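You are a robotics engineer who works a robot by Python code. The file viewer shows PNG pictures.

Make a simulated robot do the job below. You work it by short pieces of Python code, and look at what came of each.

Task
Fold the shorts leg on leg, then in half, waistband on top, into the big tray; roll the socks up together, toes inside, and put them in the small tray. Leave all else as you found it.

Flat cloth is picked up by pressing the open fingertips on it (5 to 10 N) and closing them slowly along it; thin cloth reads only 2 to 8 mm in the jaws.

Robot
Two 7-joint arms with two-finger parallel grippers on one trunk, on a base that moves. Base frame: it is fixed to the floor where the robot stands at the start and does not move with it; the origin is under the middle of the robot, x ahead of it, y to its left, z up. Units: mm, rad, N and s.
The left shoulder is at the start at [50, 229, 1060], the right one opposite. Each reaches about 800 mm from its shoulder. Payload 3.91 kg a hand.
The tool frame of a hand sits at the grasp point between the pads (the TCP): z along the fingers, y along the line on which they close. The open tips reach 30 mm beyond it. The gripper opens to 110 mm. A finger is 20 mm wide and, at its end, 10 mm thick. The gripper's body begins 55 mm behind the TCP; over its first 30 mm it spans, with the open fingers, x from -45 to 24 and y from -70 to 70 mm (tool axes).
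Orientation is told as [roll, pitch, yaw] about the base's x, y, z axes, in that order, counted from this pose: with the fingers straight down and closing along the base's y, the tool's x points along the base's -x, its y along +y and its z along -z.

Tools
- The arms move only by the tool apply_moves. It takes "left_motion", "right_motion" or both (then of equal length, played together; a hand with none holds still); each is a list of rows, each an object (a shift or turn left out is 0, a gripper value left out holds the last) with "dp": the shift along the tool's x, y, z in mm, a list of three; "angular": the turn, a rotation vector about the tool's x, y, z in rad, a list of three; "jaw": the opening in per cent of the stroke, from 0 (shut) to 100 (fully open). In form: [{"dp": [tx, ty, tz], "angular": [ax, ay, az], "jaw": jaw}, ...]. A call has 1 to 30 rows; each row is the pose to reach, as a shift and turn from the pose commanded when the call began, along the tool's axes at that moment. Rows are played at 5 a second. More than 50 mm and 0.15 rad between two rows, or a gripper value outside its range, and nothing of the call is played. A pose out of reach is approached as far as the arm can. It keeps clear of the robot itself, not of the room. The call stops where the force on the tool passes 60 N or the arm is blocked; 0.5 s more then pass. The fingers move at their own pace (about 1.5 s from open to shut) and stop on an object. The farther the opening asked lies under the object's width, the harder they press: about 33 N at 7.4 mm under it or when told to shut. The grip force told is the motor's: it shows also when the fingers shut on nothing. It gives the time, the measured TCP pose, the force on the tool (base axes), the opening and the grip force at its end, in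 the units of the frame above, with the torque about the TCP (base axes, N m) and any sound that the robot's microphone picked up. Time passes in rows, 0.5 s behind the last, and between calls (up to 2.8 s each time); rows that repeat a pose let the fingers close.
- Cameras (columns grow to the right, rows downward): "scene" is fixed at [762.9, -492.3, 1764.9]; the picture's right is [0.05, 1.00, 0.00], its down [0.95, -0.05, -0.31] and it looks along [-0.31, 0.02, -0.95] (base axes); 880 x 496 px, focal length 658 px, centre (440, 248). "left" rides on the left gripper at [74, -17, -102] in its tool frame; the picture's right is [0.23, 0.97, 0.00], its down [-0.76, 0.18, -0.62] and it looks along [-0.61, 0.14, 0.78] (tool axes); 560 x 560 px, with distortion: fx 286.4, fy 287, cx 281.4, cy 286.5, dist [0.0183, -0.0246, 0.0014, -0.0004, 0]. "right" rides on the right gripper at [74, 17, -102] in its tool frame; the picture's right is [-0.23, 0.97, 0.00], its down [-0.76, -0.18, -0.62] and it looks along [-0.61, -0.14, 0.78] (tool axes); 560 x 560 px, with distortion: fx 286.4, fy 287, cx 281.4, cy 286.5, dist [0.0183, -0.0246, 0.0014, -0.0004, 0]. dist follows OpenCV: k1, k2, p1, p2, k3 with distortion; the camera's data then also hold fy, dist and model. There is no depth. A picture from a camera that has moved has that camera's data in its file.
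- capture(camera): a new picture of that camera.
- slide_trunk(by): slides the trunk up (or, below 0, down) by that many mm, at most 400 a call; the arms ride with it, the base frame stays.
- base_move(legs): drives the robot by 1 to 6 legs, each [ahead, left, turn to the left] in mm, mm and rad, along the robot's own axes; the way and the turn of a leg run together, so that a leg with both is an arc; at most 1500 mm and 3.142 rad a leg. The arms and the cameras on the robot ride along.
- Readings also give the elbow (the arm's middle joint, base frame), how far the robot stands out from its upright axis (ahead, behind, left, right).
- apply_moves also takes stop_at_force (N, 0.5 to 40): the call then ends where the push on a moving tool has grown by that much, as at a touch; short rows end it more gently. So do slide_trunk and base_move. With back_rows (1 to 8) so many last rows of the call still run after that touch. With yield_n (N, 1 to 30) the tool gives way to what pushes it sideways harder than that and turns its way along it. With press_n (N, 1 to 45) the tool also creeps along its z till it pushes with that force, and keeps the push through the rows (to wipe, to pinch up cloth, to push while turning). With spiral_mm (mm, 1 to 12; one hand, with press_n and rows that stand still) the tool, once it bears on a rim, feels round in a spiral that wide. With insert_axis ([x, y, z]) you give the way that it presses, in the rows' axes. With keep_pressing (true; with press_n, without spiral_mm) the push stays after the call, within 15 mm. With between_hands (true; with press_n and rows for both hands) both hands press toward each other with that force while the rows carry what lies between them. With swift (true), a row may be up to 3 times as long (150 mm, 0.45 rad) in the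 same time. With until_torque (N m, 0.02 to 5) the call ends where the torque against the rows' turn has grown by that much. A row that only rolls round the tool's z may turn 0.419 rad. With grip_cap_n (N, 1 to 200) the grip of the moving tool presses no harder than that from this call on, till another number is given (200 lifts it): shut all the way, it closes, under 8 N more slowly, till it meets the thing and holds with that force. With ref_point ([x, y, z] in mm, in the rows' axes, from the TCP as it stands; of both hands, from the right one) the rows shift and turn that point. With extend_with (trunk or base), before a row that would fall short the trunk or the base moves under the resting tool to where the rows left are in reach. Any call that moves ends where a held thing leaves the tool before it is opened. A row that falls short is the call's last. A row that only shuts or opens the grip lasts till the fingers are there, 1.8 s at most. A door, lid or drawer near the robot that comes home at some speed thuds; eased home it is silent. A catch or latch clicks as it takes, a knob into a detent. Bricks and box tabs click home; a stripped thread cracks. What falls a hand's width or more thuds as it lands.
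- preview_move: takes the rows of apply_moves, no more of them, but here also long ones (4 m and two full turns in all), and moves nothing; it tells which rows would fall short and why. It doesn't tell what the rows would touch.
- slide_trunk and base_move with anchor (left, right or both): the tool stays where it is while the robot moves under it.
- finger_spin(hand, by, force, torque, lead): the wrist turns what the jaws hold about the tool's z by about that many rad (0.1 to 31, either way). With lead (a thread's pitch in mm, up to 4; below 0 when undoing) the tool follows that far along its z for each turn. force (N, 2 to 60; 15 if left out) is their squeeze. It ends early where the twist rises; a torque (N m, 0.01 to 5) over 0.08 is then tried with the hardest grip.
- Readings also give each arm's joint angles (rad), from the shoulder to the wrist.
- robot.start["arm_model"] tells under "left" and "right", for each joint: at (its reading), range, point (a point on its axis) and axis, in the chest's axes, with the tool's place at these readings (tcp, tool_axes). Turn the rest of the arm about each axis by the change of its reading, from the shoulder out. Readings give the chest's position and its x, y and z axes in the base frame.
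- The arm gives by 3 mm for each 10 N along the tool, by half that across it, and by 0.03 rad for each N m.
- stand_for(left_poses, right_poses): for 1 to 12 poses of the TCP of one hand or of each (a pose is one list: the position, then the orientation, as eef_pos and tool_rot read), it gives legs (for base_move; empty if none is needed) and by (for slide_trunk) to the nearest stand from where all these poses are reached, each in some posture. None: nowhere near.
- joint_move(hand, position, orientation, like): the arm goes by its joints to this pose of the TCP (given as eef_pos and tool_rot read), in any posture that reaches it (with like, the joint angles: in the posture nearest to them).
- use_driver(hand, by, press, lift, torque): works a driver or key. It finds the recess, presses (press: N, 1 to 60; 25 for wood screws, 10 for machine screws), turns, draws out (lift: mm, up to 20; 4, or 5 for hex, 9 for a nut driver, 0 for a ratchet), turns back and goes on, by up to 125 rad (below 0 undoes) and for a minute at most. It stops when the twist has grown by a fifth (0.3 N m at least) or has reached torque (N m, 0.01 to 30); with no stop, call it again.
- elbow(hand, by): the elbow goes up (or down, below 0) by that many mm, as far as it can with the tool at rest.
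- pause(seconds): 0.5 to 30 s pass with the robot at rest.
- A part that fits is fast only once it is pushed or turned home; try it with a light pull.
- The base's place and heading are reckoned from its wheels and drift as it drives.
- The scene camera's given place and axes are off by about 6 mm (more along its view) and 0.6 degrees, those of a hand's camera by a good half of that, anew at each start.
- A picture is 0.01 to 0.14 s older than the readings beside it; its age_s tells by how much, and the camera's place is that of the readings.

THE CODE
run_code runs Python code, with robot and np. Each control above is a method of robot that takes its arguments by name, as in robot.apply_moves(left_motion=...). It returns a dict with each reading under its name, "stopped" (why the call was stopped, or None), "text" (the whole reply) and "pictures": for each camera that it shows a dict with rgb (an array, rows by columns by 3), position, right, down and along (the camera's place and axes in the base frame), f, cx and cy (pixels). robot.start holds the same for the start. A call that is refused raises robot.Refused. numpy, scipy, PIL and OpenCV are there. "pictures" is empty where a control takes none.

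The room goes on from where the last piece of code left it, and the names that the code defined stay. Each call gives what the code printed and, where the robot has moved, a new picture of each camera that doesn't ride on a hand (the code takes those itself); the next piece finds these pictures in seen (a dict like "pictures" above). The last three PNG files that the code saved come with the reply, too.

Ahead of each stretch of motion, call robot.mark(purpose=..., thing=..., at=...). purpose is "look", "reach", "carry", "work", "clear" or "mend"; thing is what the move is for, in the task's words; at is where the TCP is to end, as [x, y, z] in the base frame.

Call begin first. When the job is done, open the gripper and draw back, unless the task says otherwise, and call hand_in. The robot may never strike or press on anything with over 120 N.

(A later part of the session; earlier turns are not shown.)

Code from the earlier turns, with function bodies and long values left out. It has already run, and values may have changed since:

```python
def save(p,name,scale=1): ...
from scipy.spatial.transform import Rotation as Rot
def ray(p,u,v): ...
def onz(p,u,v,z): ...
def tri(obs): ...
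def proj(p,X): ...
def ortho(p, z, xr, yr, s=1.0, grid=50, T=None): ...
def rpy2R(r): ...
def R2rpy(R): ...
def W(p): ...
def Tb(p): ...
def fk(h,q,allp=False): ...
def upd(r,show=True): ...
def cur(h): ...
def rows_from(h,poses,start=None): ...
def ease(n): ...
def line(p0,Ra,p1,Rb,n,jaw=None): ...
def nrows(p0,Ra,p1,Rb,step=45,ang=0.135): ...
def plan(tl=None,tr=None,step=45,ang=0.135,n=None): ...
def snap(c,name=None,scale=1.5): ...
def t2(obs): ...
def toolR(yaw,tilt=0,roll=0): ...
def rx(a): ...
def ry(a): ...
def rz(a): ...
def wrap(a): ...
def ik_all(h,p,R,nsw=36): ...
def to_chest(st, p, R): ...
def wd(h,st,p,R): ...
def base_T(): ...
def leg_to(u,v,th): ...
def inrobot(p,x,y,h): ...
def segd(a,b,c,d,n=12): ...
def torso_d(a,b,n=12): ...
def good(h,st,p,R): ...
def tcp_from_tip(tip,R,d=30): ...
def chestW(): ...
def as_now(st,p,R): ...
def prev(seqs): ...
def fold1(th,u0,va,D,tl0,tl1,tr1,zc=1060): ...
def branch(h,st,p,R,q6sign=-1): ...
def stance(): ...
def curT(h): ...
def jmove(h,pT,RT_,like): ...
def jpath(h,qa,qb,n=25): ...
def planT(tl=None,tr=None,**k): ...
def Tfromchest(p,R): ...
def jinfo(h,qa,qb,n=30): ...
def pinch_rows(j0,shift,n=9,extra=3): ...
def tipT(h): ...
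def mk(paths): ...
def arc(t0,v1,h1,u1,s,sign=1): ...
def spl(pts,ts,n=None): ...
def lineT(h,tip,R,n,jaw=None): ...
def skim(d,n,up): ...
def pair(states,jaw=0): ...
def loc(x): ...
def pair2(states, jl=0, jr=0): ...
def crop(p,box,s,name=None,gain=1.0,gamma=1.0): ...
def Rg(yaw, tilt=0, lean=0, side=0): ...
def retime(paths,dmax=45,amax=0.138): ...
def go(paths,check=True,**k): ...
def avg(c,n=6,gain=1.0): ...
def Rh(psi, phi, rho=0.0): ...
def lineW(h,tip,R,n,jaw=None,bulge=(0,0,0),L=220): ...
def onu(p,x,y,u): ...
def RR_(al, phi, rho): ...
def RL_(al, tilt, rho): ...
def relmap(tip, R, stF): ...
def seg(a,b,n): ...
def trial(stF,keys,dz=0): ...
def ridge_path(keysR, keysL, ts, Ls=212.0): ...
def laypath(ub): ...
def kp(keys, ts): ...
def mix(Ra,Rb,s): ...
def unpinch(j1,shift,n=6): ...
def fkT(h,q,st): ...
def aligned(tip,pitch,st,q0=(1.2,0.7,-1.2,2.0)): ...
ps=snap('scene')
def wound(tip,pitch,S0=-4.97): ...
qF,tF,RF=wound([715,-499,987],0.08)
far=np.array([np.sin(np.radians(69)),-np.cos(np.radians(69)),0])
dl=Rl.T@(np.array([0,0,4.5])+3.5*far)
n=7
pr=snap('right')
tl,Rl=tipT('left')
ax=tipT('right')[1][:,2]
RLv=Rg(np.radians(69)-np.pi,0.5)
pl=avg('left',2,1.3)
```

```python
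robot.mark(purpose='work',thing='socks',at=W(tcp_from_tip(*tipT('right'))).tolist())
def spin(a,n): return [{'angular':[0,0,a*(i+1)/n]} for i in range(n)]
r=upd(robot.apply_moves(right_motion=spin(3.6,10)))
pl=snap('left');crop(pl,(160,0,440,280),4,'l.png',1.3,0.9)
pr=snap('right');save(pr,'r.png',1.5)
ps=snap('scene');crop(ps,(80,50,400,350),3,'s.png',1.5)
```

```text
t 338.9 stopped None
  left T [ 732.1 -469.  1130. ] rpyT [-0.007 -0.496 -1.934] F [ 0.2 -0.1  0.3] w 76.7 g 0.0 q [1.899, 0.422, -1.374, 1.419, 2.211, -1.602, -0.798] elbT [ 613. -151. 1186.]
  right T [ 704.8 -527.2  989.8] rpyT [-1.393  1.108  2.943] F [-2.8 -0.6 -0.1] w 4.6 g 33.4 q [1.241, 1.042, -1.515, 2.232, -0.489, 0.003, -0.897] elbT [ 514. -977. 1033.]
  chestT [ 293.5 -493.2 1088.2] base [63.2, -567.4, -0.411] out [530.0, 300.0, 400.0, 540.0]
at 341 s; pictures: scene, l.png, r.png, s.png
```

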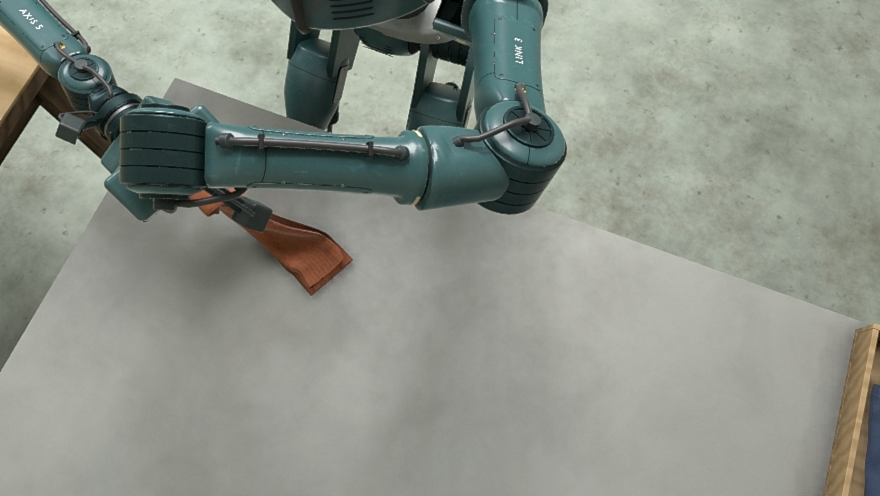

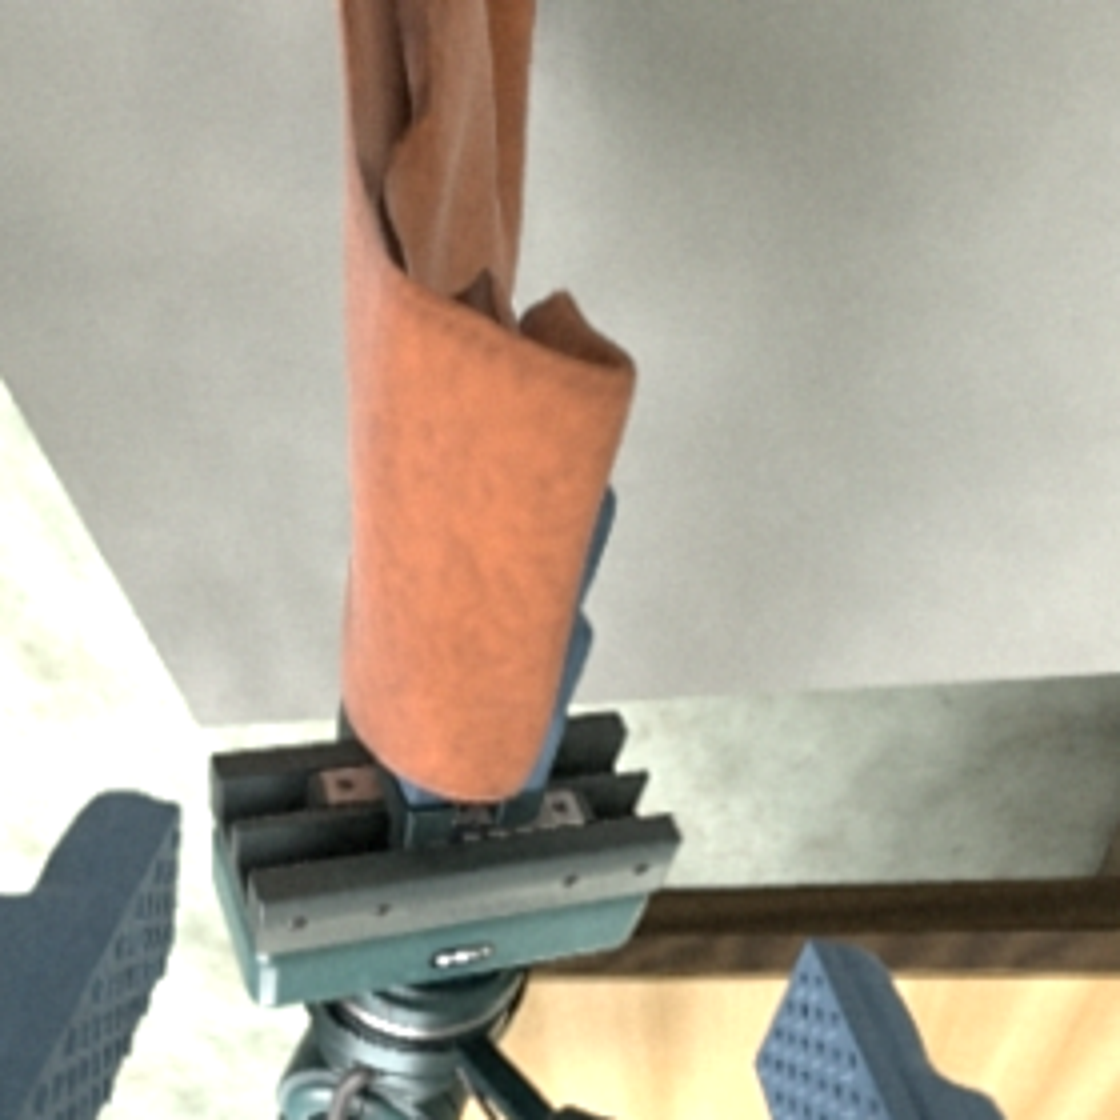

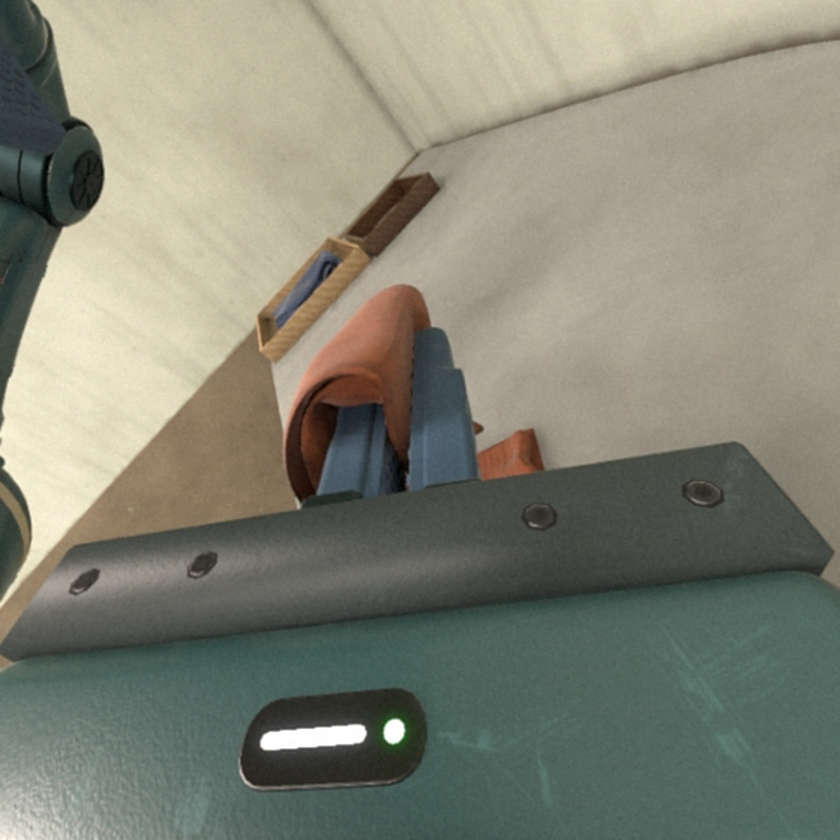

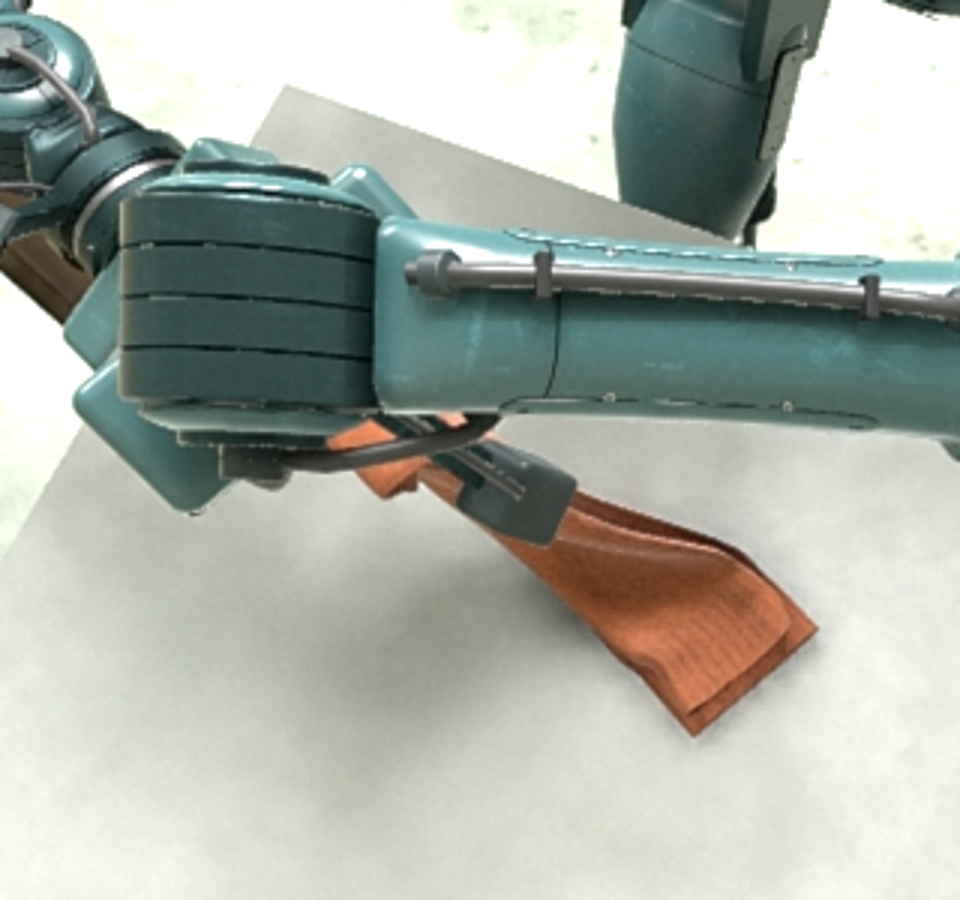

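```python
robot.mark(purpose='work',thing='socks',at=W(tcp_from_tip(*tipT('right'))+[0,0,90]).tolist())
r=upd(robot.slide_trunk(by=90))
pl=snap('left');crop(pl,(160,0,440,280),4,'l.png',1.3,0.9)
pr=snap('right');save(pr,'r.png',1.5)
ps=snap('scene');crop(ps,(40,50,360,350),3,'s.png',1.5)
```

```text
t 342.6 stopped None
  left T [ 732.1 -468.3 1218.8] rpyT [-0.007 -0.496 -1.934] F [-0.1 -0.6  0.4] w 76.7 g 0.0 q [1.899, 0.428, -1.384, 1.428, 2.213, -1.593, -0.799] elbT [ 613. -149. 1277.]
  right T [ 705.2 -527.3 1079.2] rpyT [-1.393  1.11   2.944] F [-2.6 -0.3 -0.3] w 4.6 g 33.5 q [1.234, 1.04, -1.511, 2.229, -0.368, 0.005, -1.025] elbT [ 515. -977. 1123.]
  chestT [ 293.3 -493.4 1179.9] base [63.2, -567.4, -0.411] out [530.0, 300.0, 410.0, 540.0]
at 343 s; pictures: scene, l.png, r.png, s.png
```

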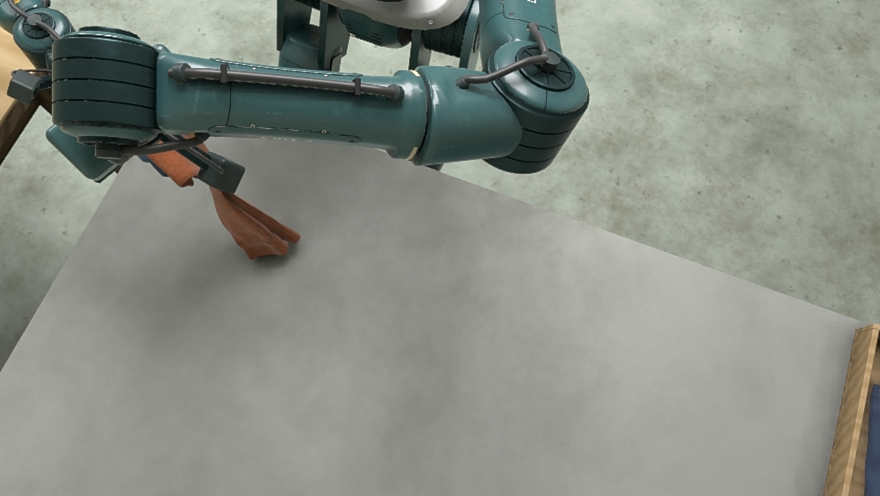

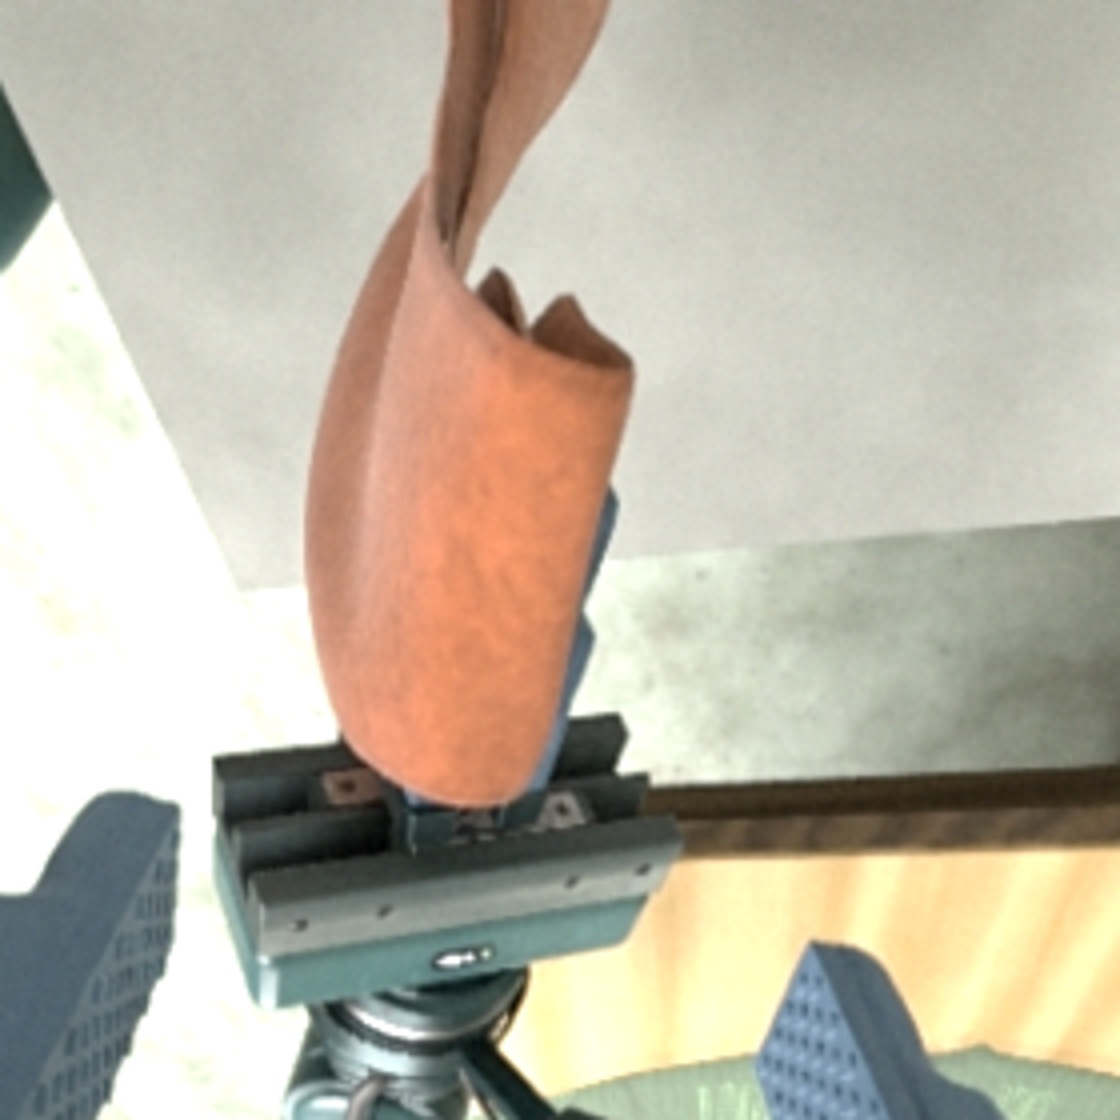

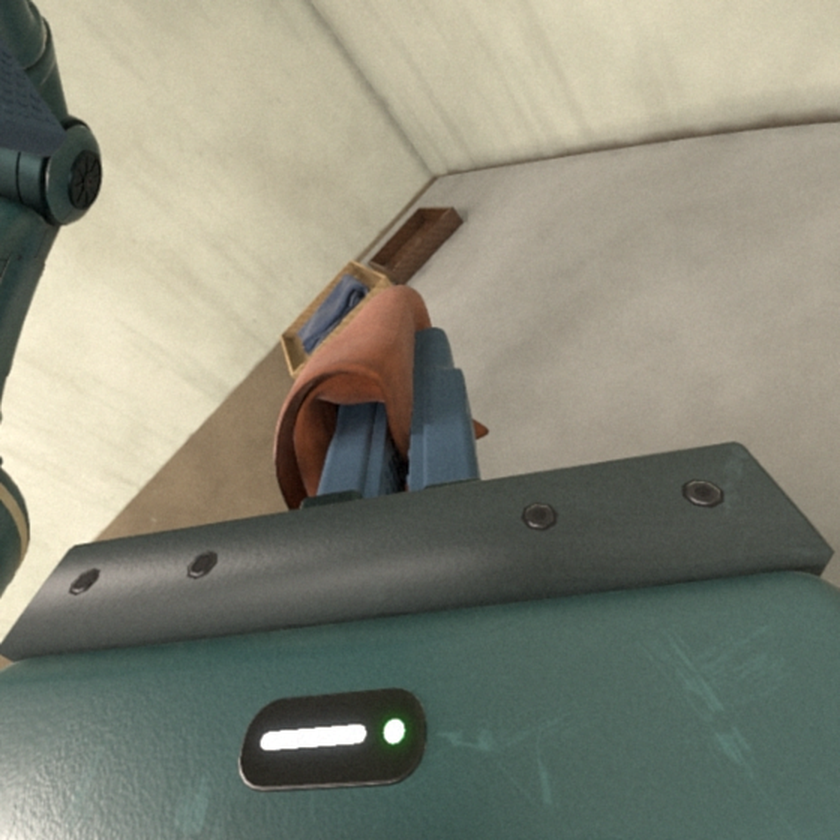

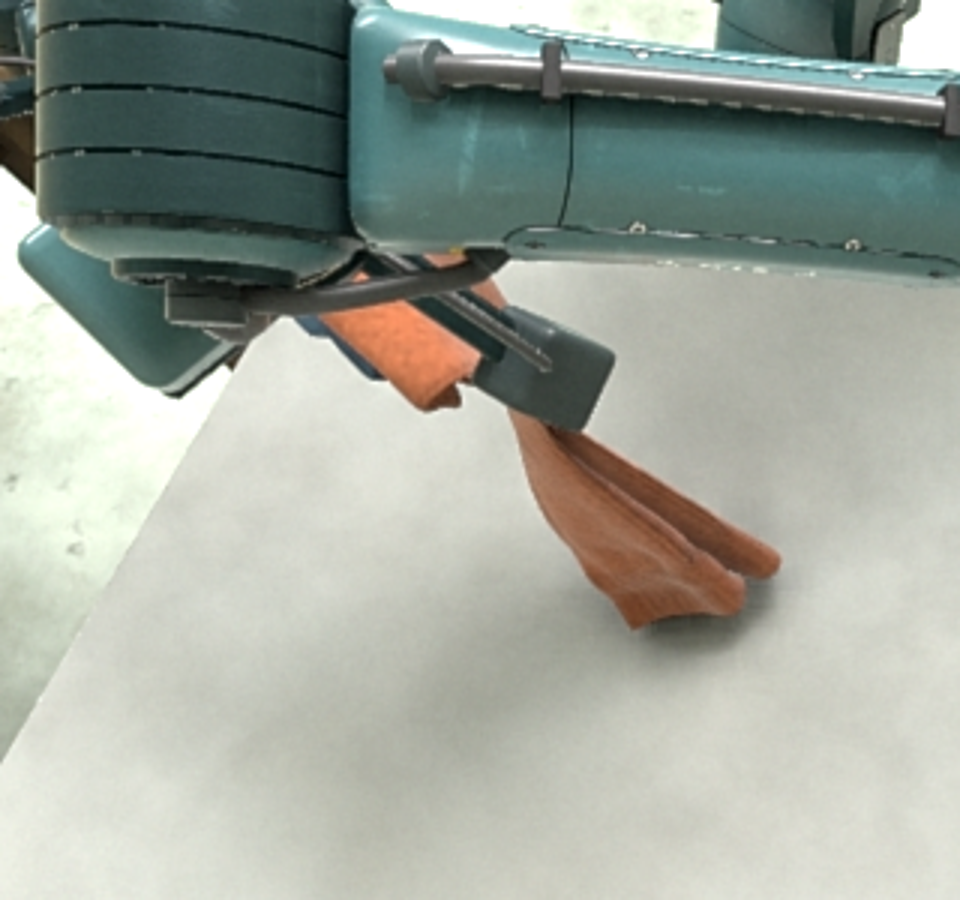

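```python
r=upd(robot.apply_moves(right_motion=spin(3.2,9)))
pl=snap('left');crop(pl,(160,0,440,280),4,'l.png',1.3,0.9)
pr=snap('right');save(pr,'r.png',1.5)
ps=snap('scene');crop(ps,(40,50,360,350),3,'s.png',1.5)
```

```text
t 345.5 stopped None
  left T [ 731.9 -468.5 1219.5] rpyT [-0.007 -0.496 -1.934] F [ 0.1 -0.3 -0.1] w 76.7 g 0.1 q [1.901, 0.426, -1.382, 1.426, 2.215, -1.595, -0.799] elbT [ 613. -149. 1277.]
  right T [ 705.  -527.  1079.6] rpyT [ 1.403 -1.045 -0.216] F [-2.5 -0.8 -0.2] w 4.4 g 32.4 q [1.23, 1.042, -1.504, 2.234, 1.199, -0.01, 0.616] elbT [ 515. -977. 1123.]
  chestT [ 293.2 -493.2 1179.8] base [63.2, -567.4, -0.411] out [520.0, 300.0, 410.0, 540.0]
at 347 s; pictures: scene, l.png, r.png, s.png
```

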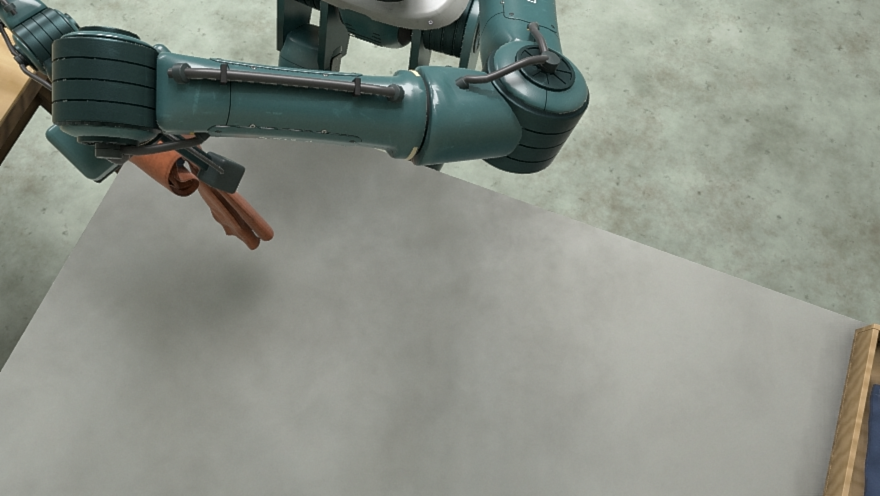

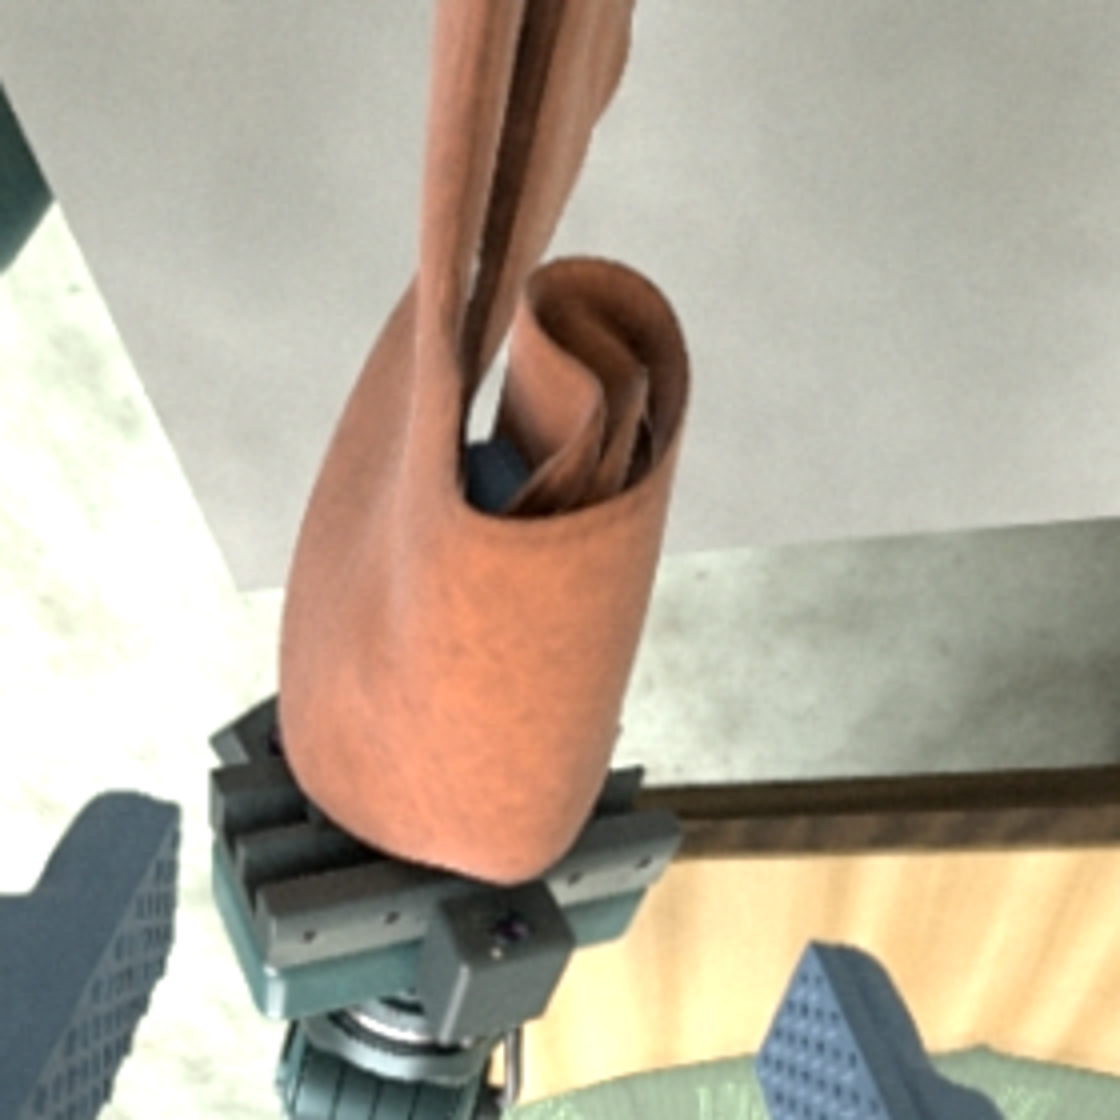

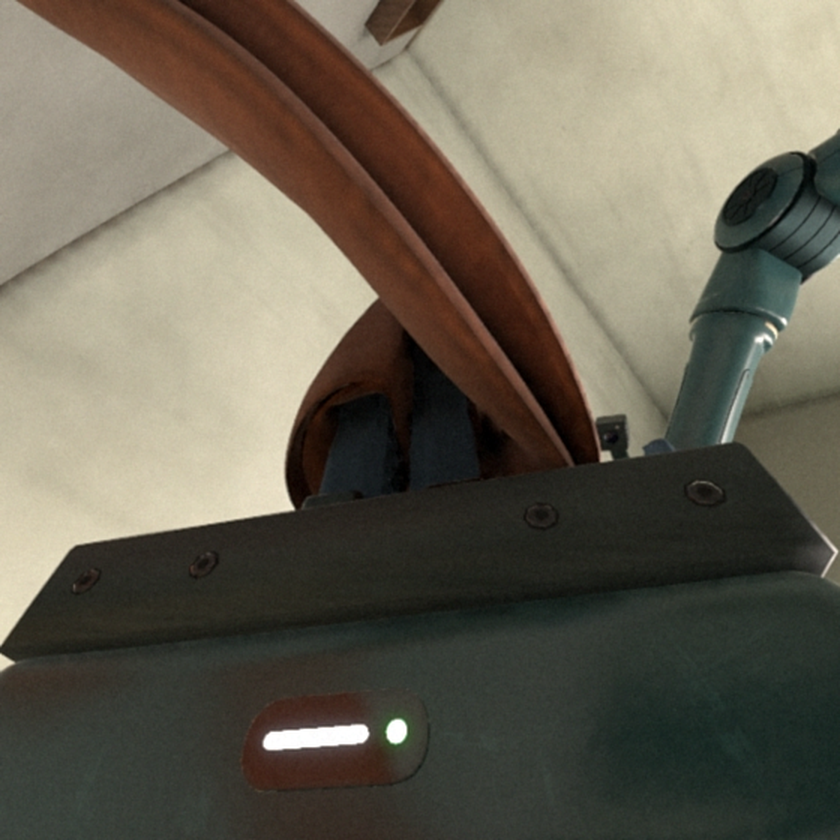

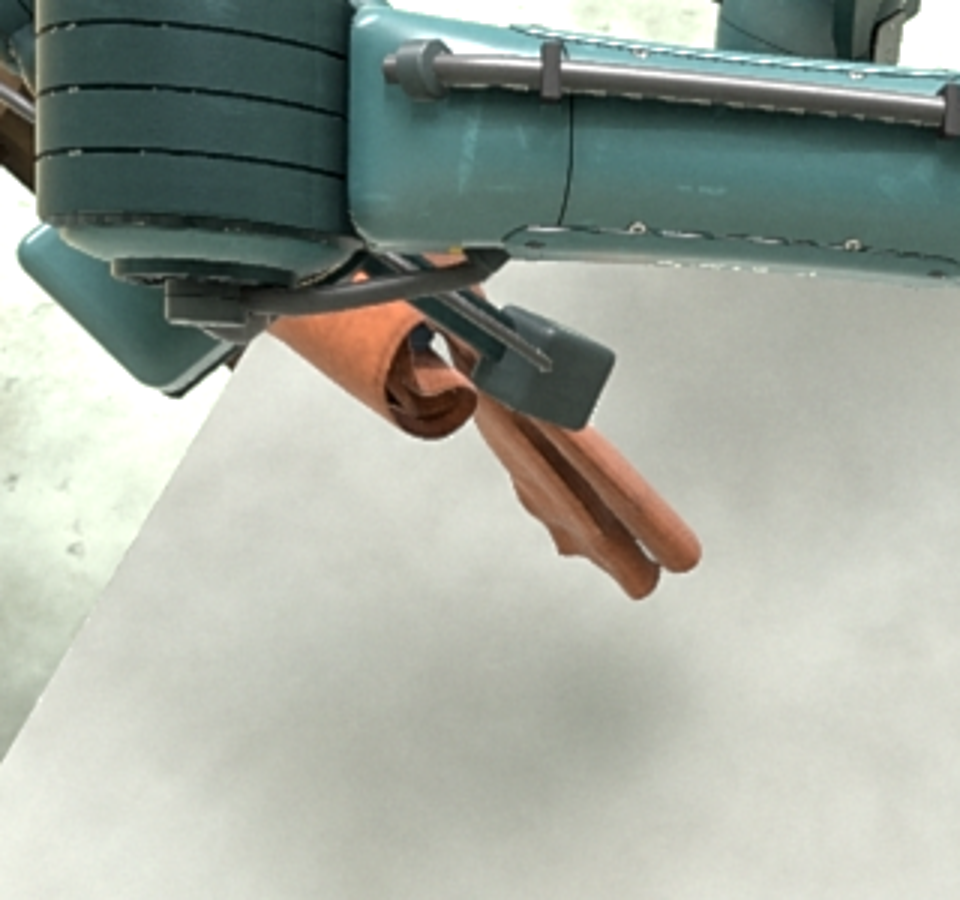

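```python
r=upd(robot.apply_moves(right_motion=spin(2.2,6)))
pl=snap('left');crop(pl,(160,0,440,280),4,'l.png',1.3,0.9)
pr=snap('right');save(pr,'r.png',1.5)
ps=snap('scene');crop(ps,(40,50,360,350),3,'s.png',1.5)
```

```text
t 348.6 stopped None
  left T [ 731.8 -468.7 1219.6] rpyT [-0.007 -0.496 -1.934] F [ 0.1 -0.3  0.3] w 76.7 g 0.1 q [1.902, 0.426, -1.382, 1.424, 2.215, -1.595, -0.799] elbT [ 613. -150. 1277.]
  right T [ 704.8 -527.  1079.5] rpyT [ 1.377  1.141 -0.541] F [-2.7 -0.6 -0.4] w 4.2 g 33.1 q [1.25, 1.042, -1.527, 2.234, 2.421, 0.007, 1.6] elbT [ 514. -977. 1125.]
  chestT [ 293.1 -493.4 1179.4] base [63.2, -567.4, -0.411] out [520.0, 300.0, 410.0, 540.0]
at 352 s; pictures: scene, l.png, r.png, s.png
```

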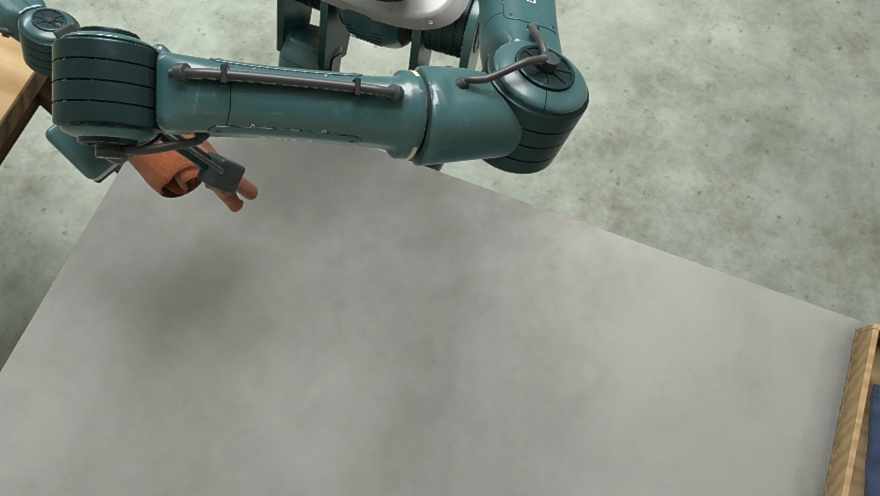

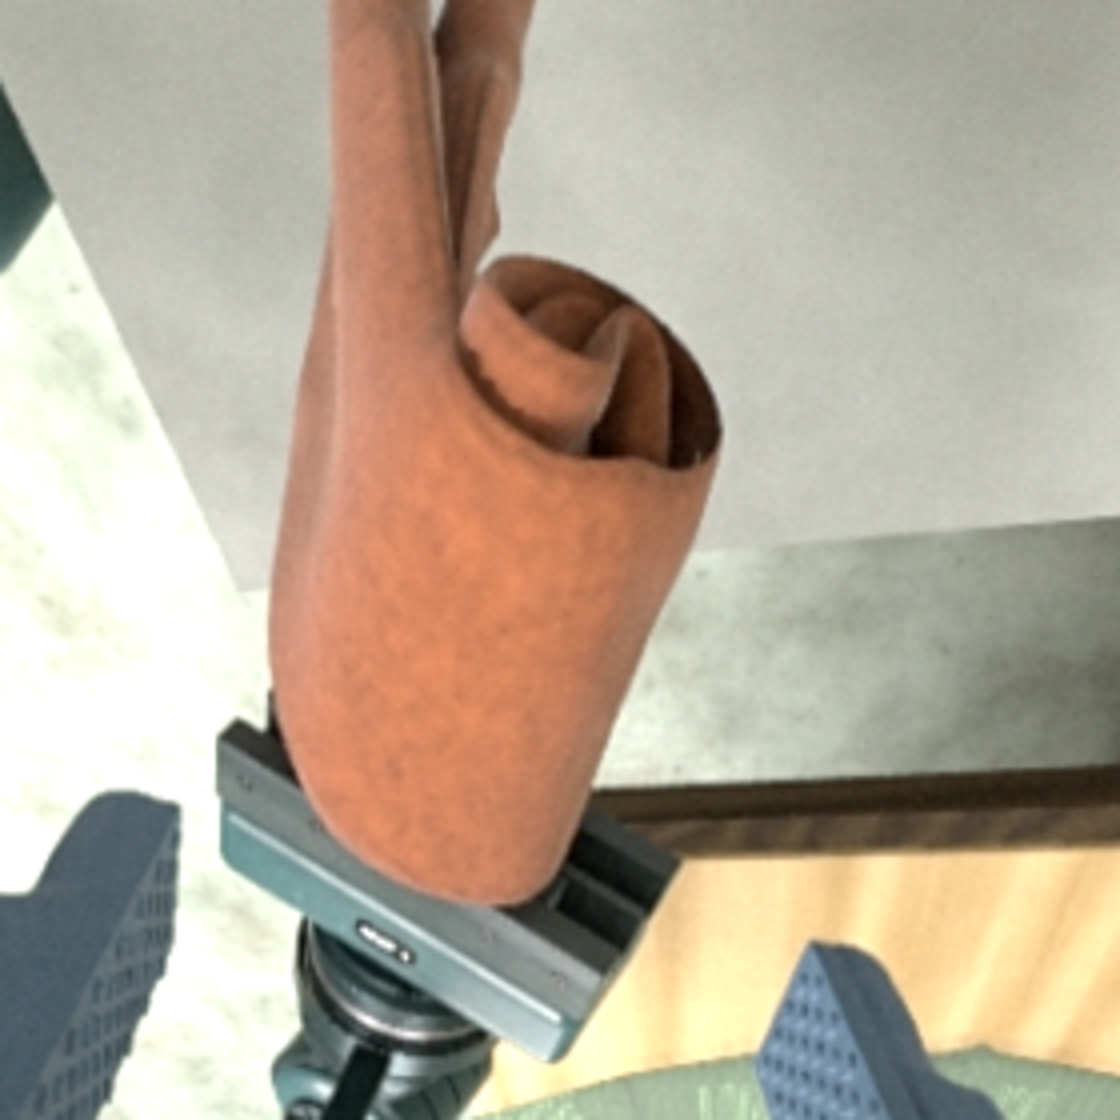

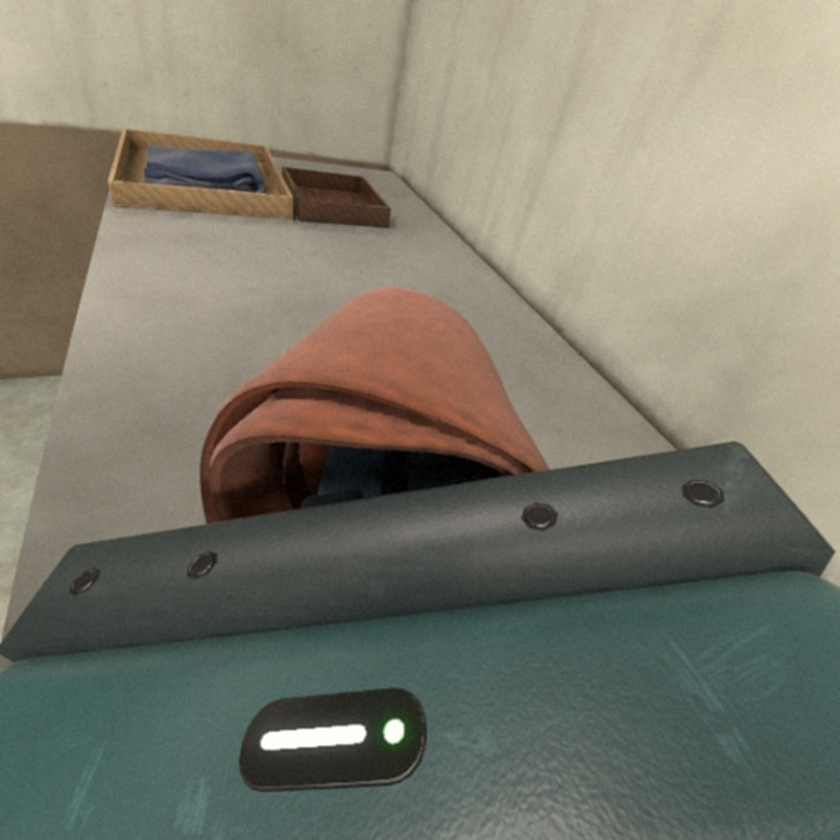

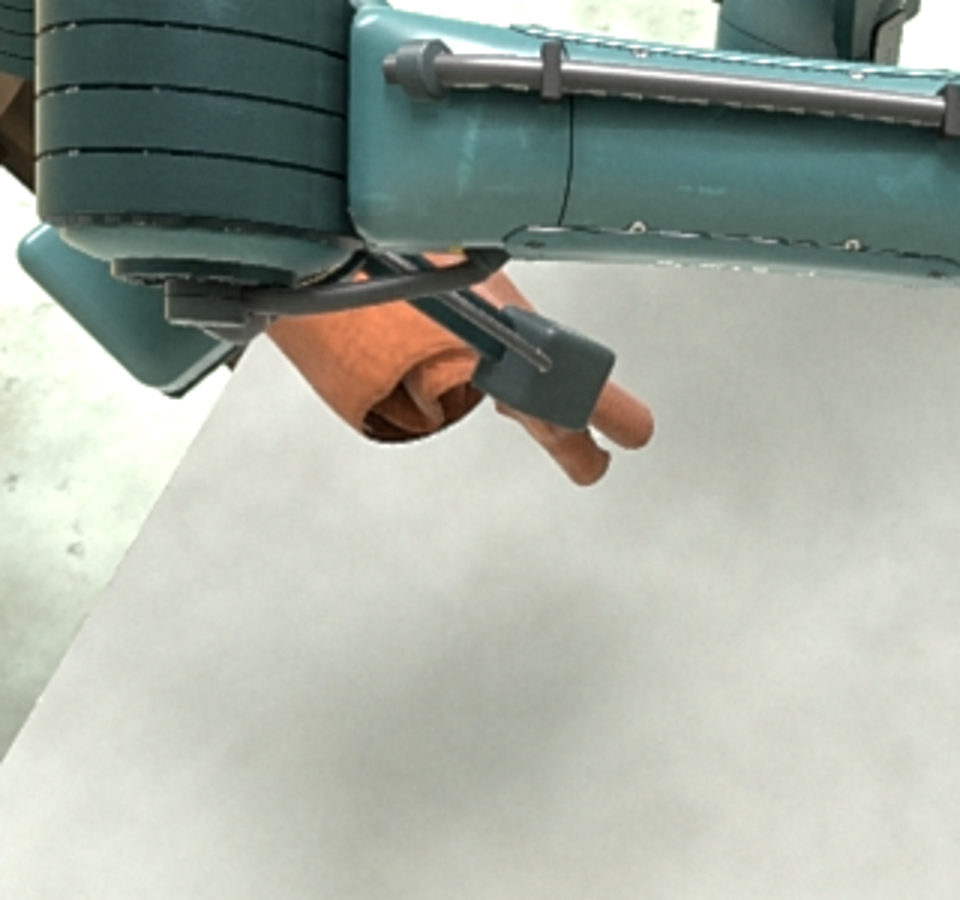

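```python
tr,Rr=tipT('right');ax=Rr[:,2].copy();ax[2]=0;ax/=np.linalg.norm(ax);far=np.array([ax[1],-ax[0],0])
offS=np.array([7,25,0.])
def loc(p): d=p-tr;return np.array([d@ax,d@far,d[2]]).round()
def onplane(p,x,y,lat,off=0):
    a=Tb(onz(p,x,y,800))+off;b=Tb(onz(p,x,y,1100))+off;s=(lat-(a-tr)@far)/((b-a)@far);return a+(b-a)*s
for nm,(x,y) in (('A cuff in',(256,196)),('B cuff in',(237,211)),('B cuff out',(206,187)),('roll end low',(170,197))):
    print(nm,[loc(Tb(onz(ps,x,y,z))+offS).tolist() for z in (900,950,1000,1050)])
save(pl,'l.png',2)
ps=avg('scene',4);crop(ps,(110,110,290,230),7,'s.png',1.4)
```

```text
A cuff in [[-5.0, -55.0, -177.0], [21.0, -49.0, -127.0], [46.0, -44.0, -77.0], [71.0, -39.0, -27.0]]
B cuff in [[-8.0, -21.0, -177.0], [18.0, -18.0, -127.0], [43.0, -14.0, -77.0], [69.0, -11.0, -27.0]]
B cuff out [[-68.0, -16.0, -177.0], [-39.0, -13.0, -127.0], [-10.0, -10.0, -77.0], [19.0, -7.0, -27.0]]
roll end low [[-94.0, 29.0, -177.0], [-64.0, 29.0, -127.0], [-33.0, 30.0, -77.0], [-3.0, 30.0, -27.0]]
at 352 s; pictures: l.png, s.png
```

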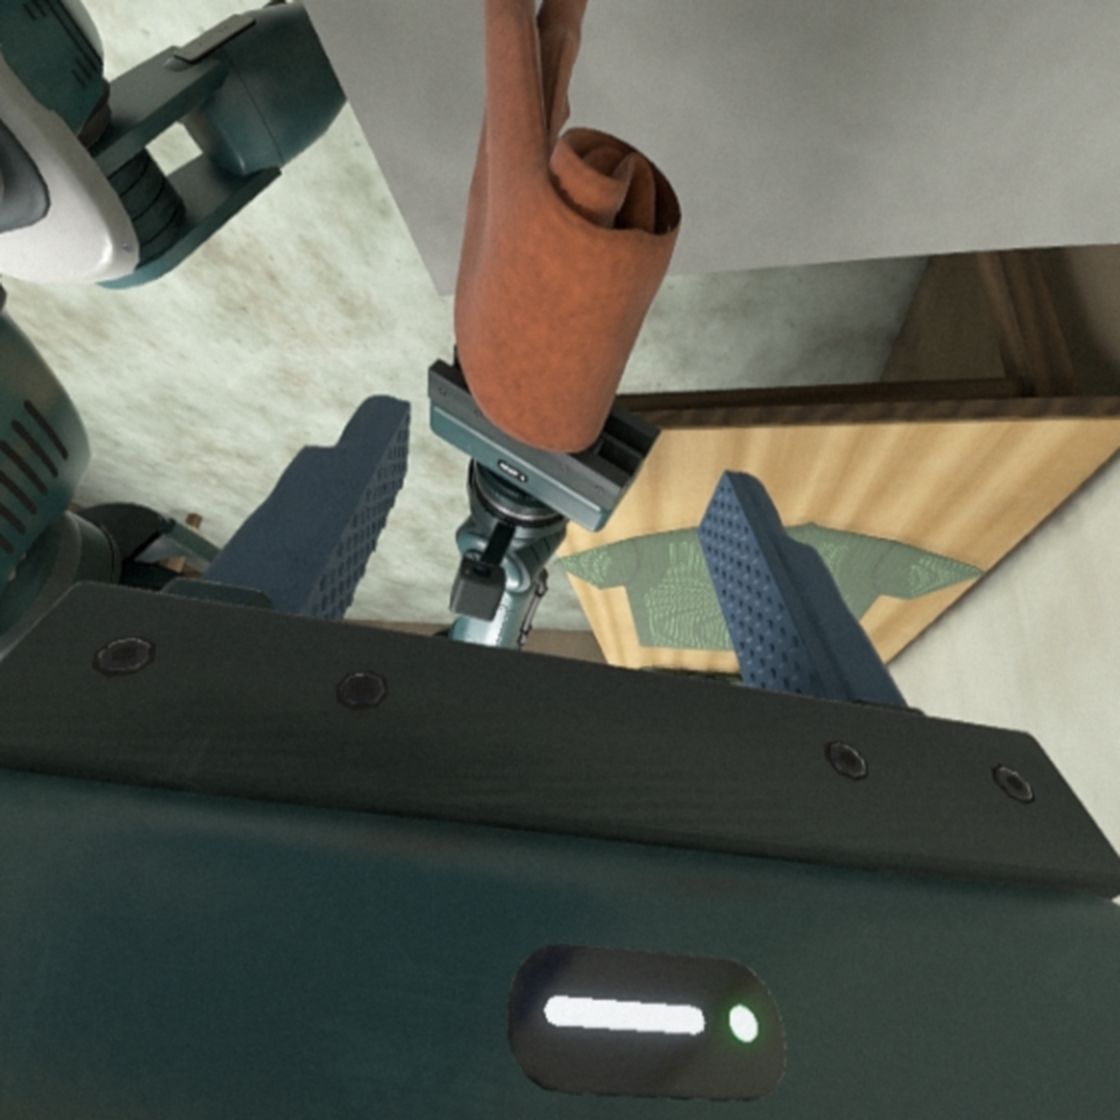

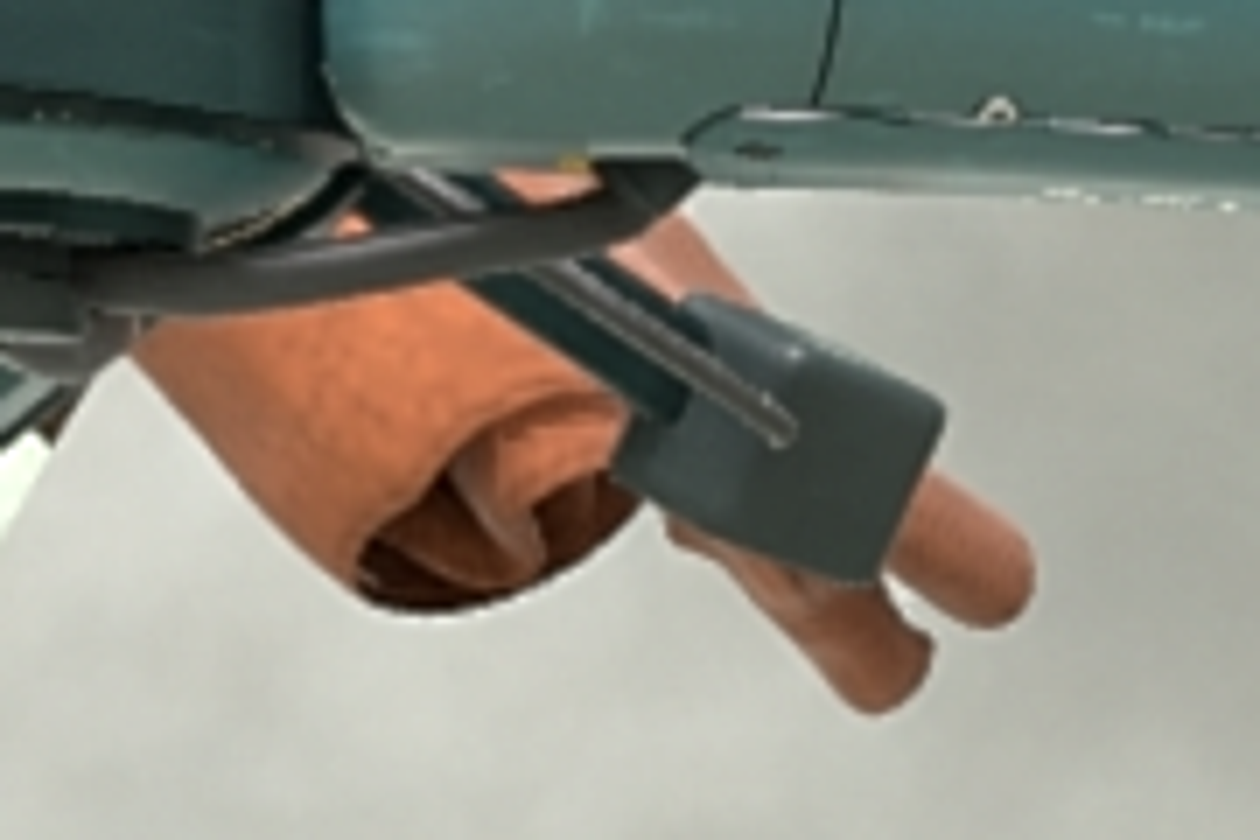

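```python
rows=spin(1.72,5)
print(robot.preview_move(right_motion=rows)['text'])
r=upd(robot.apply_moves(right_motion=rows))
pl=avg('left',2);crop(pl,(160,0,440,280),4,'l.png',1.3,0.9)
pr=snap('right');save(pr,'r.png',1.5)
ps=avg('scene',3);crop(ps,(110,110,290,230),7,'s.png',1.4)
```

```text
every row is in reach
t 353.0 stopped None
  left T [ 731.9 -468.7 1219.6] rpyT [-0.007 -0.496 -1.934] F [ 0.3 -0.4  0.2] w 76.7 g 0.0 q [1.902, 0.426, -1.382, 1.424, 2.215, -1.595, -0.799] elbT [ 613. -150. 1277.]
  right T [ 704.8 -527.  1080. ] rpyT [-1.49   0.272  2.801] F [-2.8 -0.6  0.1] w 4.2 g 33.2 q [1.239, 1.042, -1.515, 2.234, 2.88, 0.003, 2.855] elbT [ 514. -977. 1124.]
  chestT [ 293.1 -493.4 1179.4] base [63.2, -567.4, -0.411] out [520.0, 300.0, 410.0, 540.0]
at 359 s; pictures: scene, l.png, r.png, s.png
```

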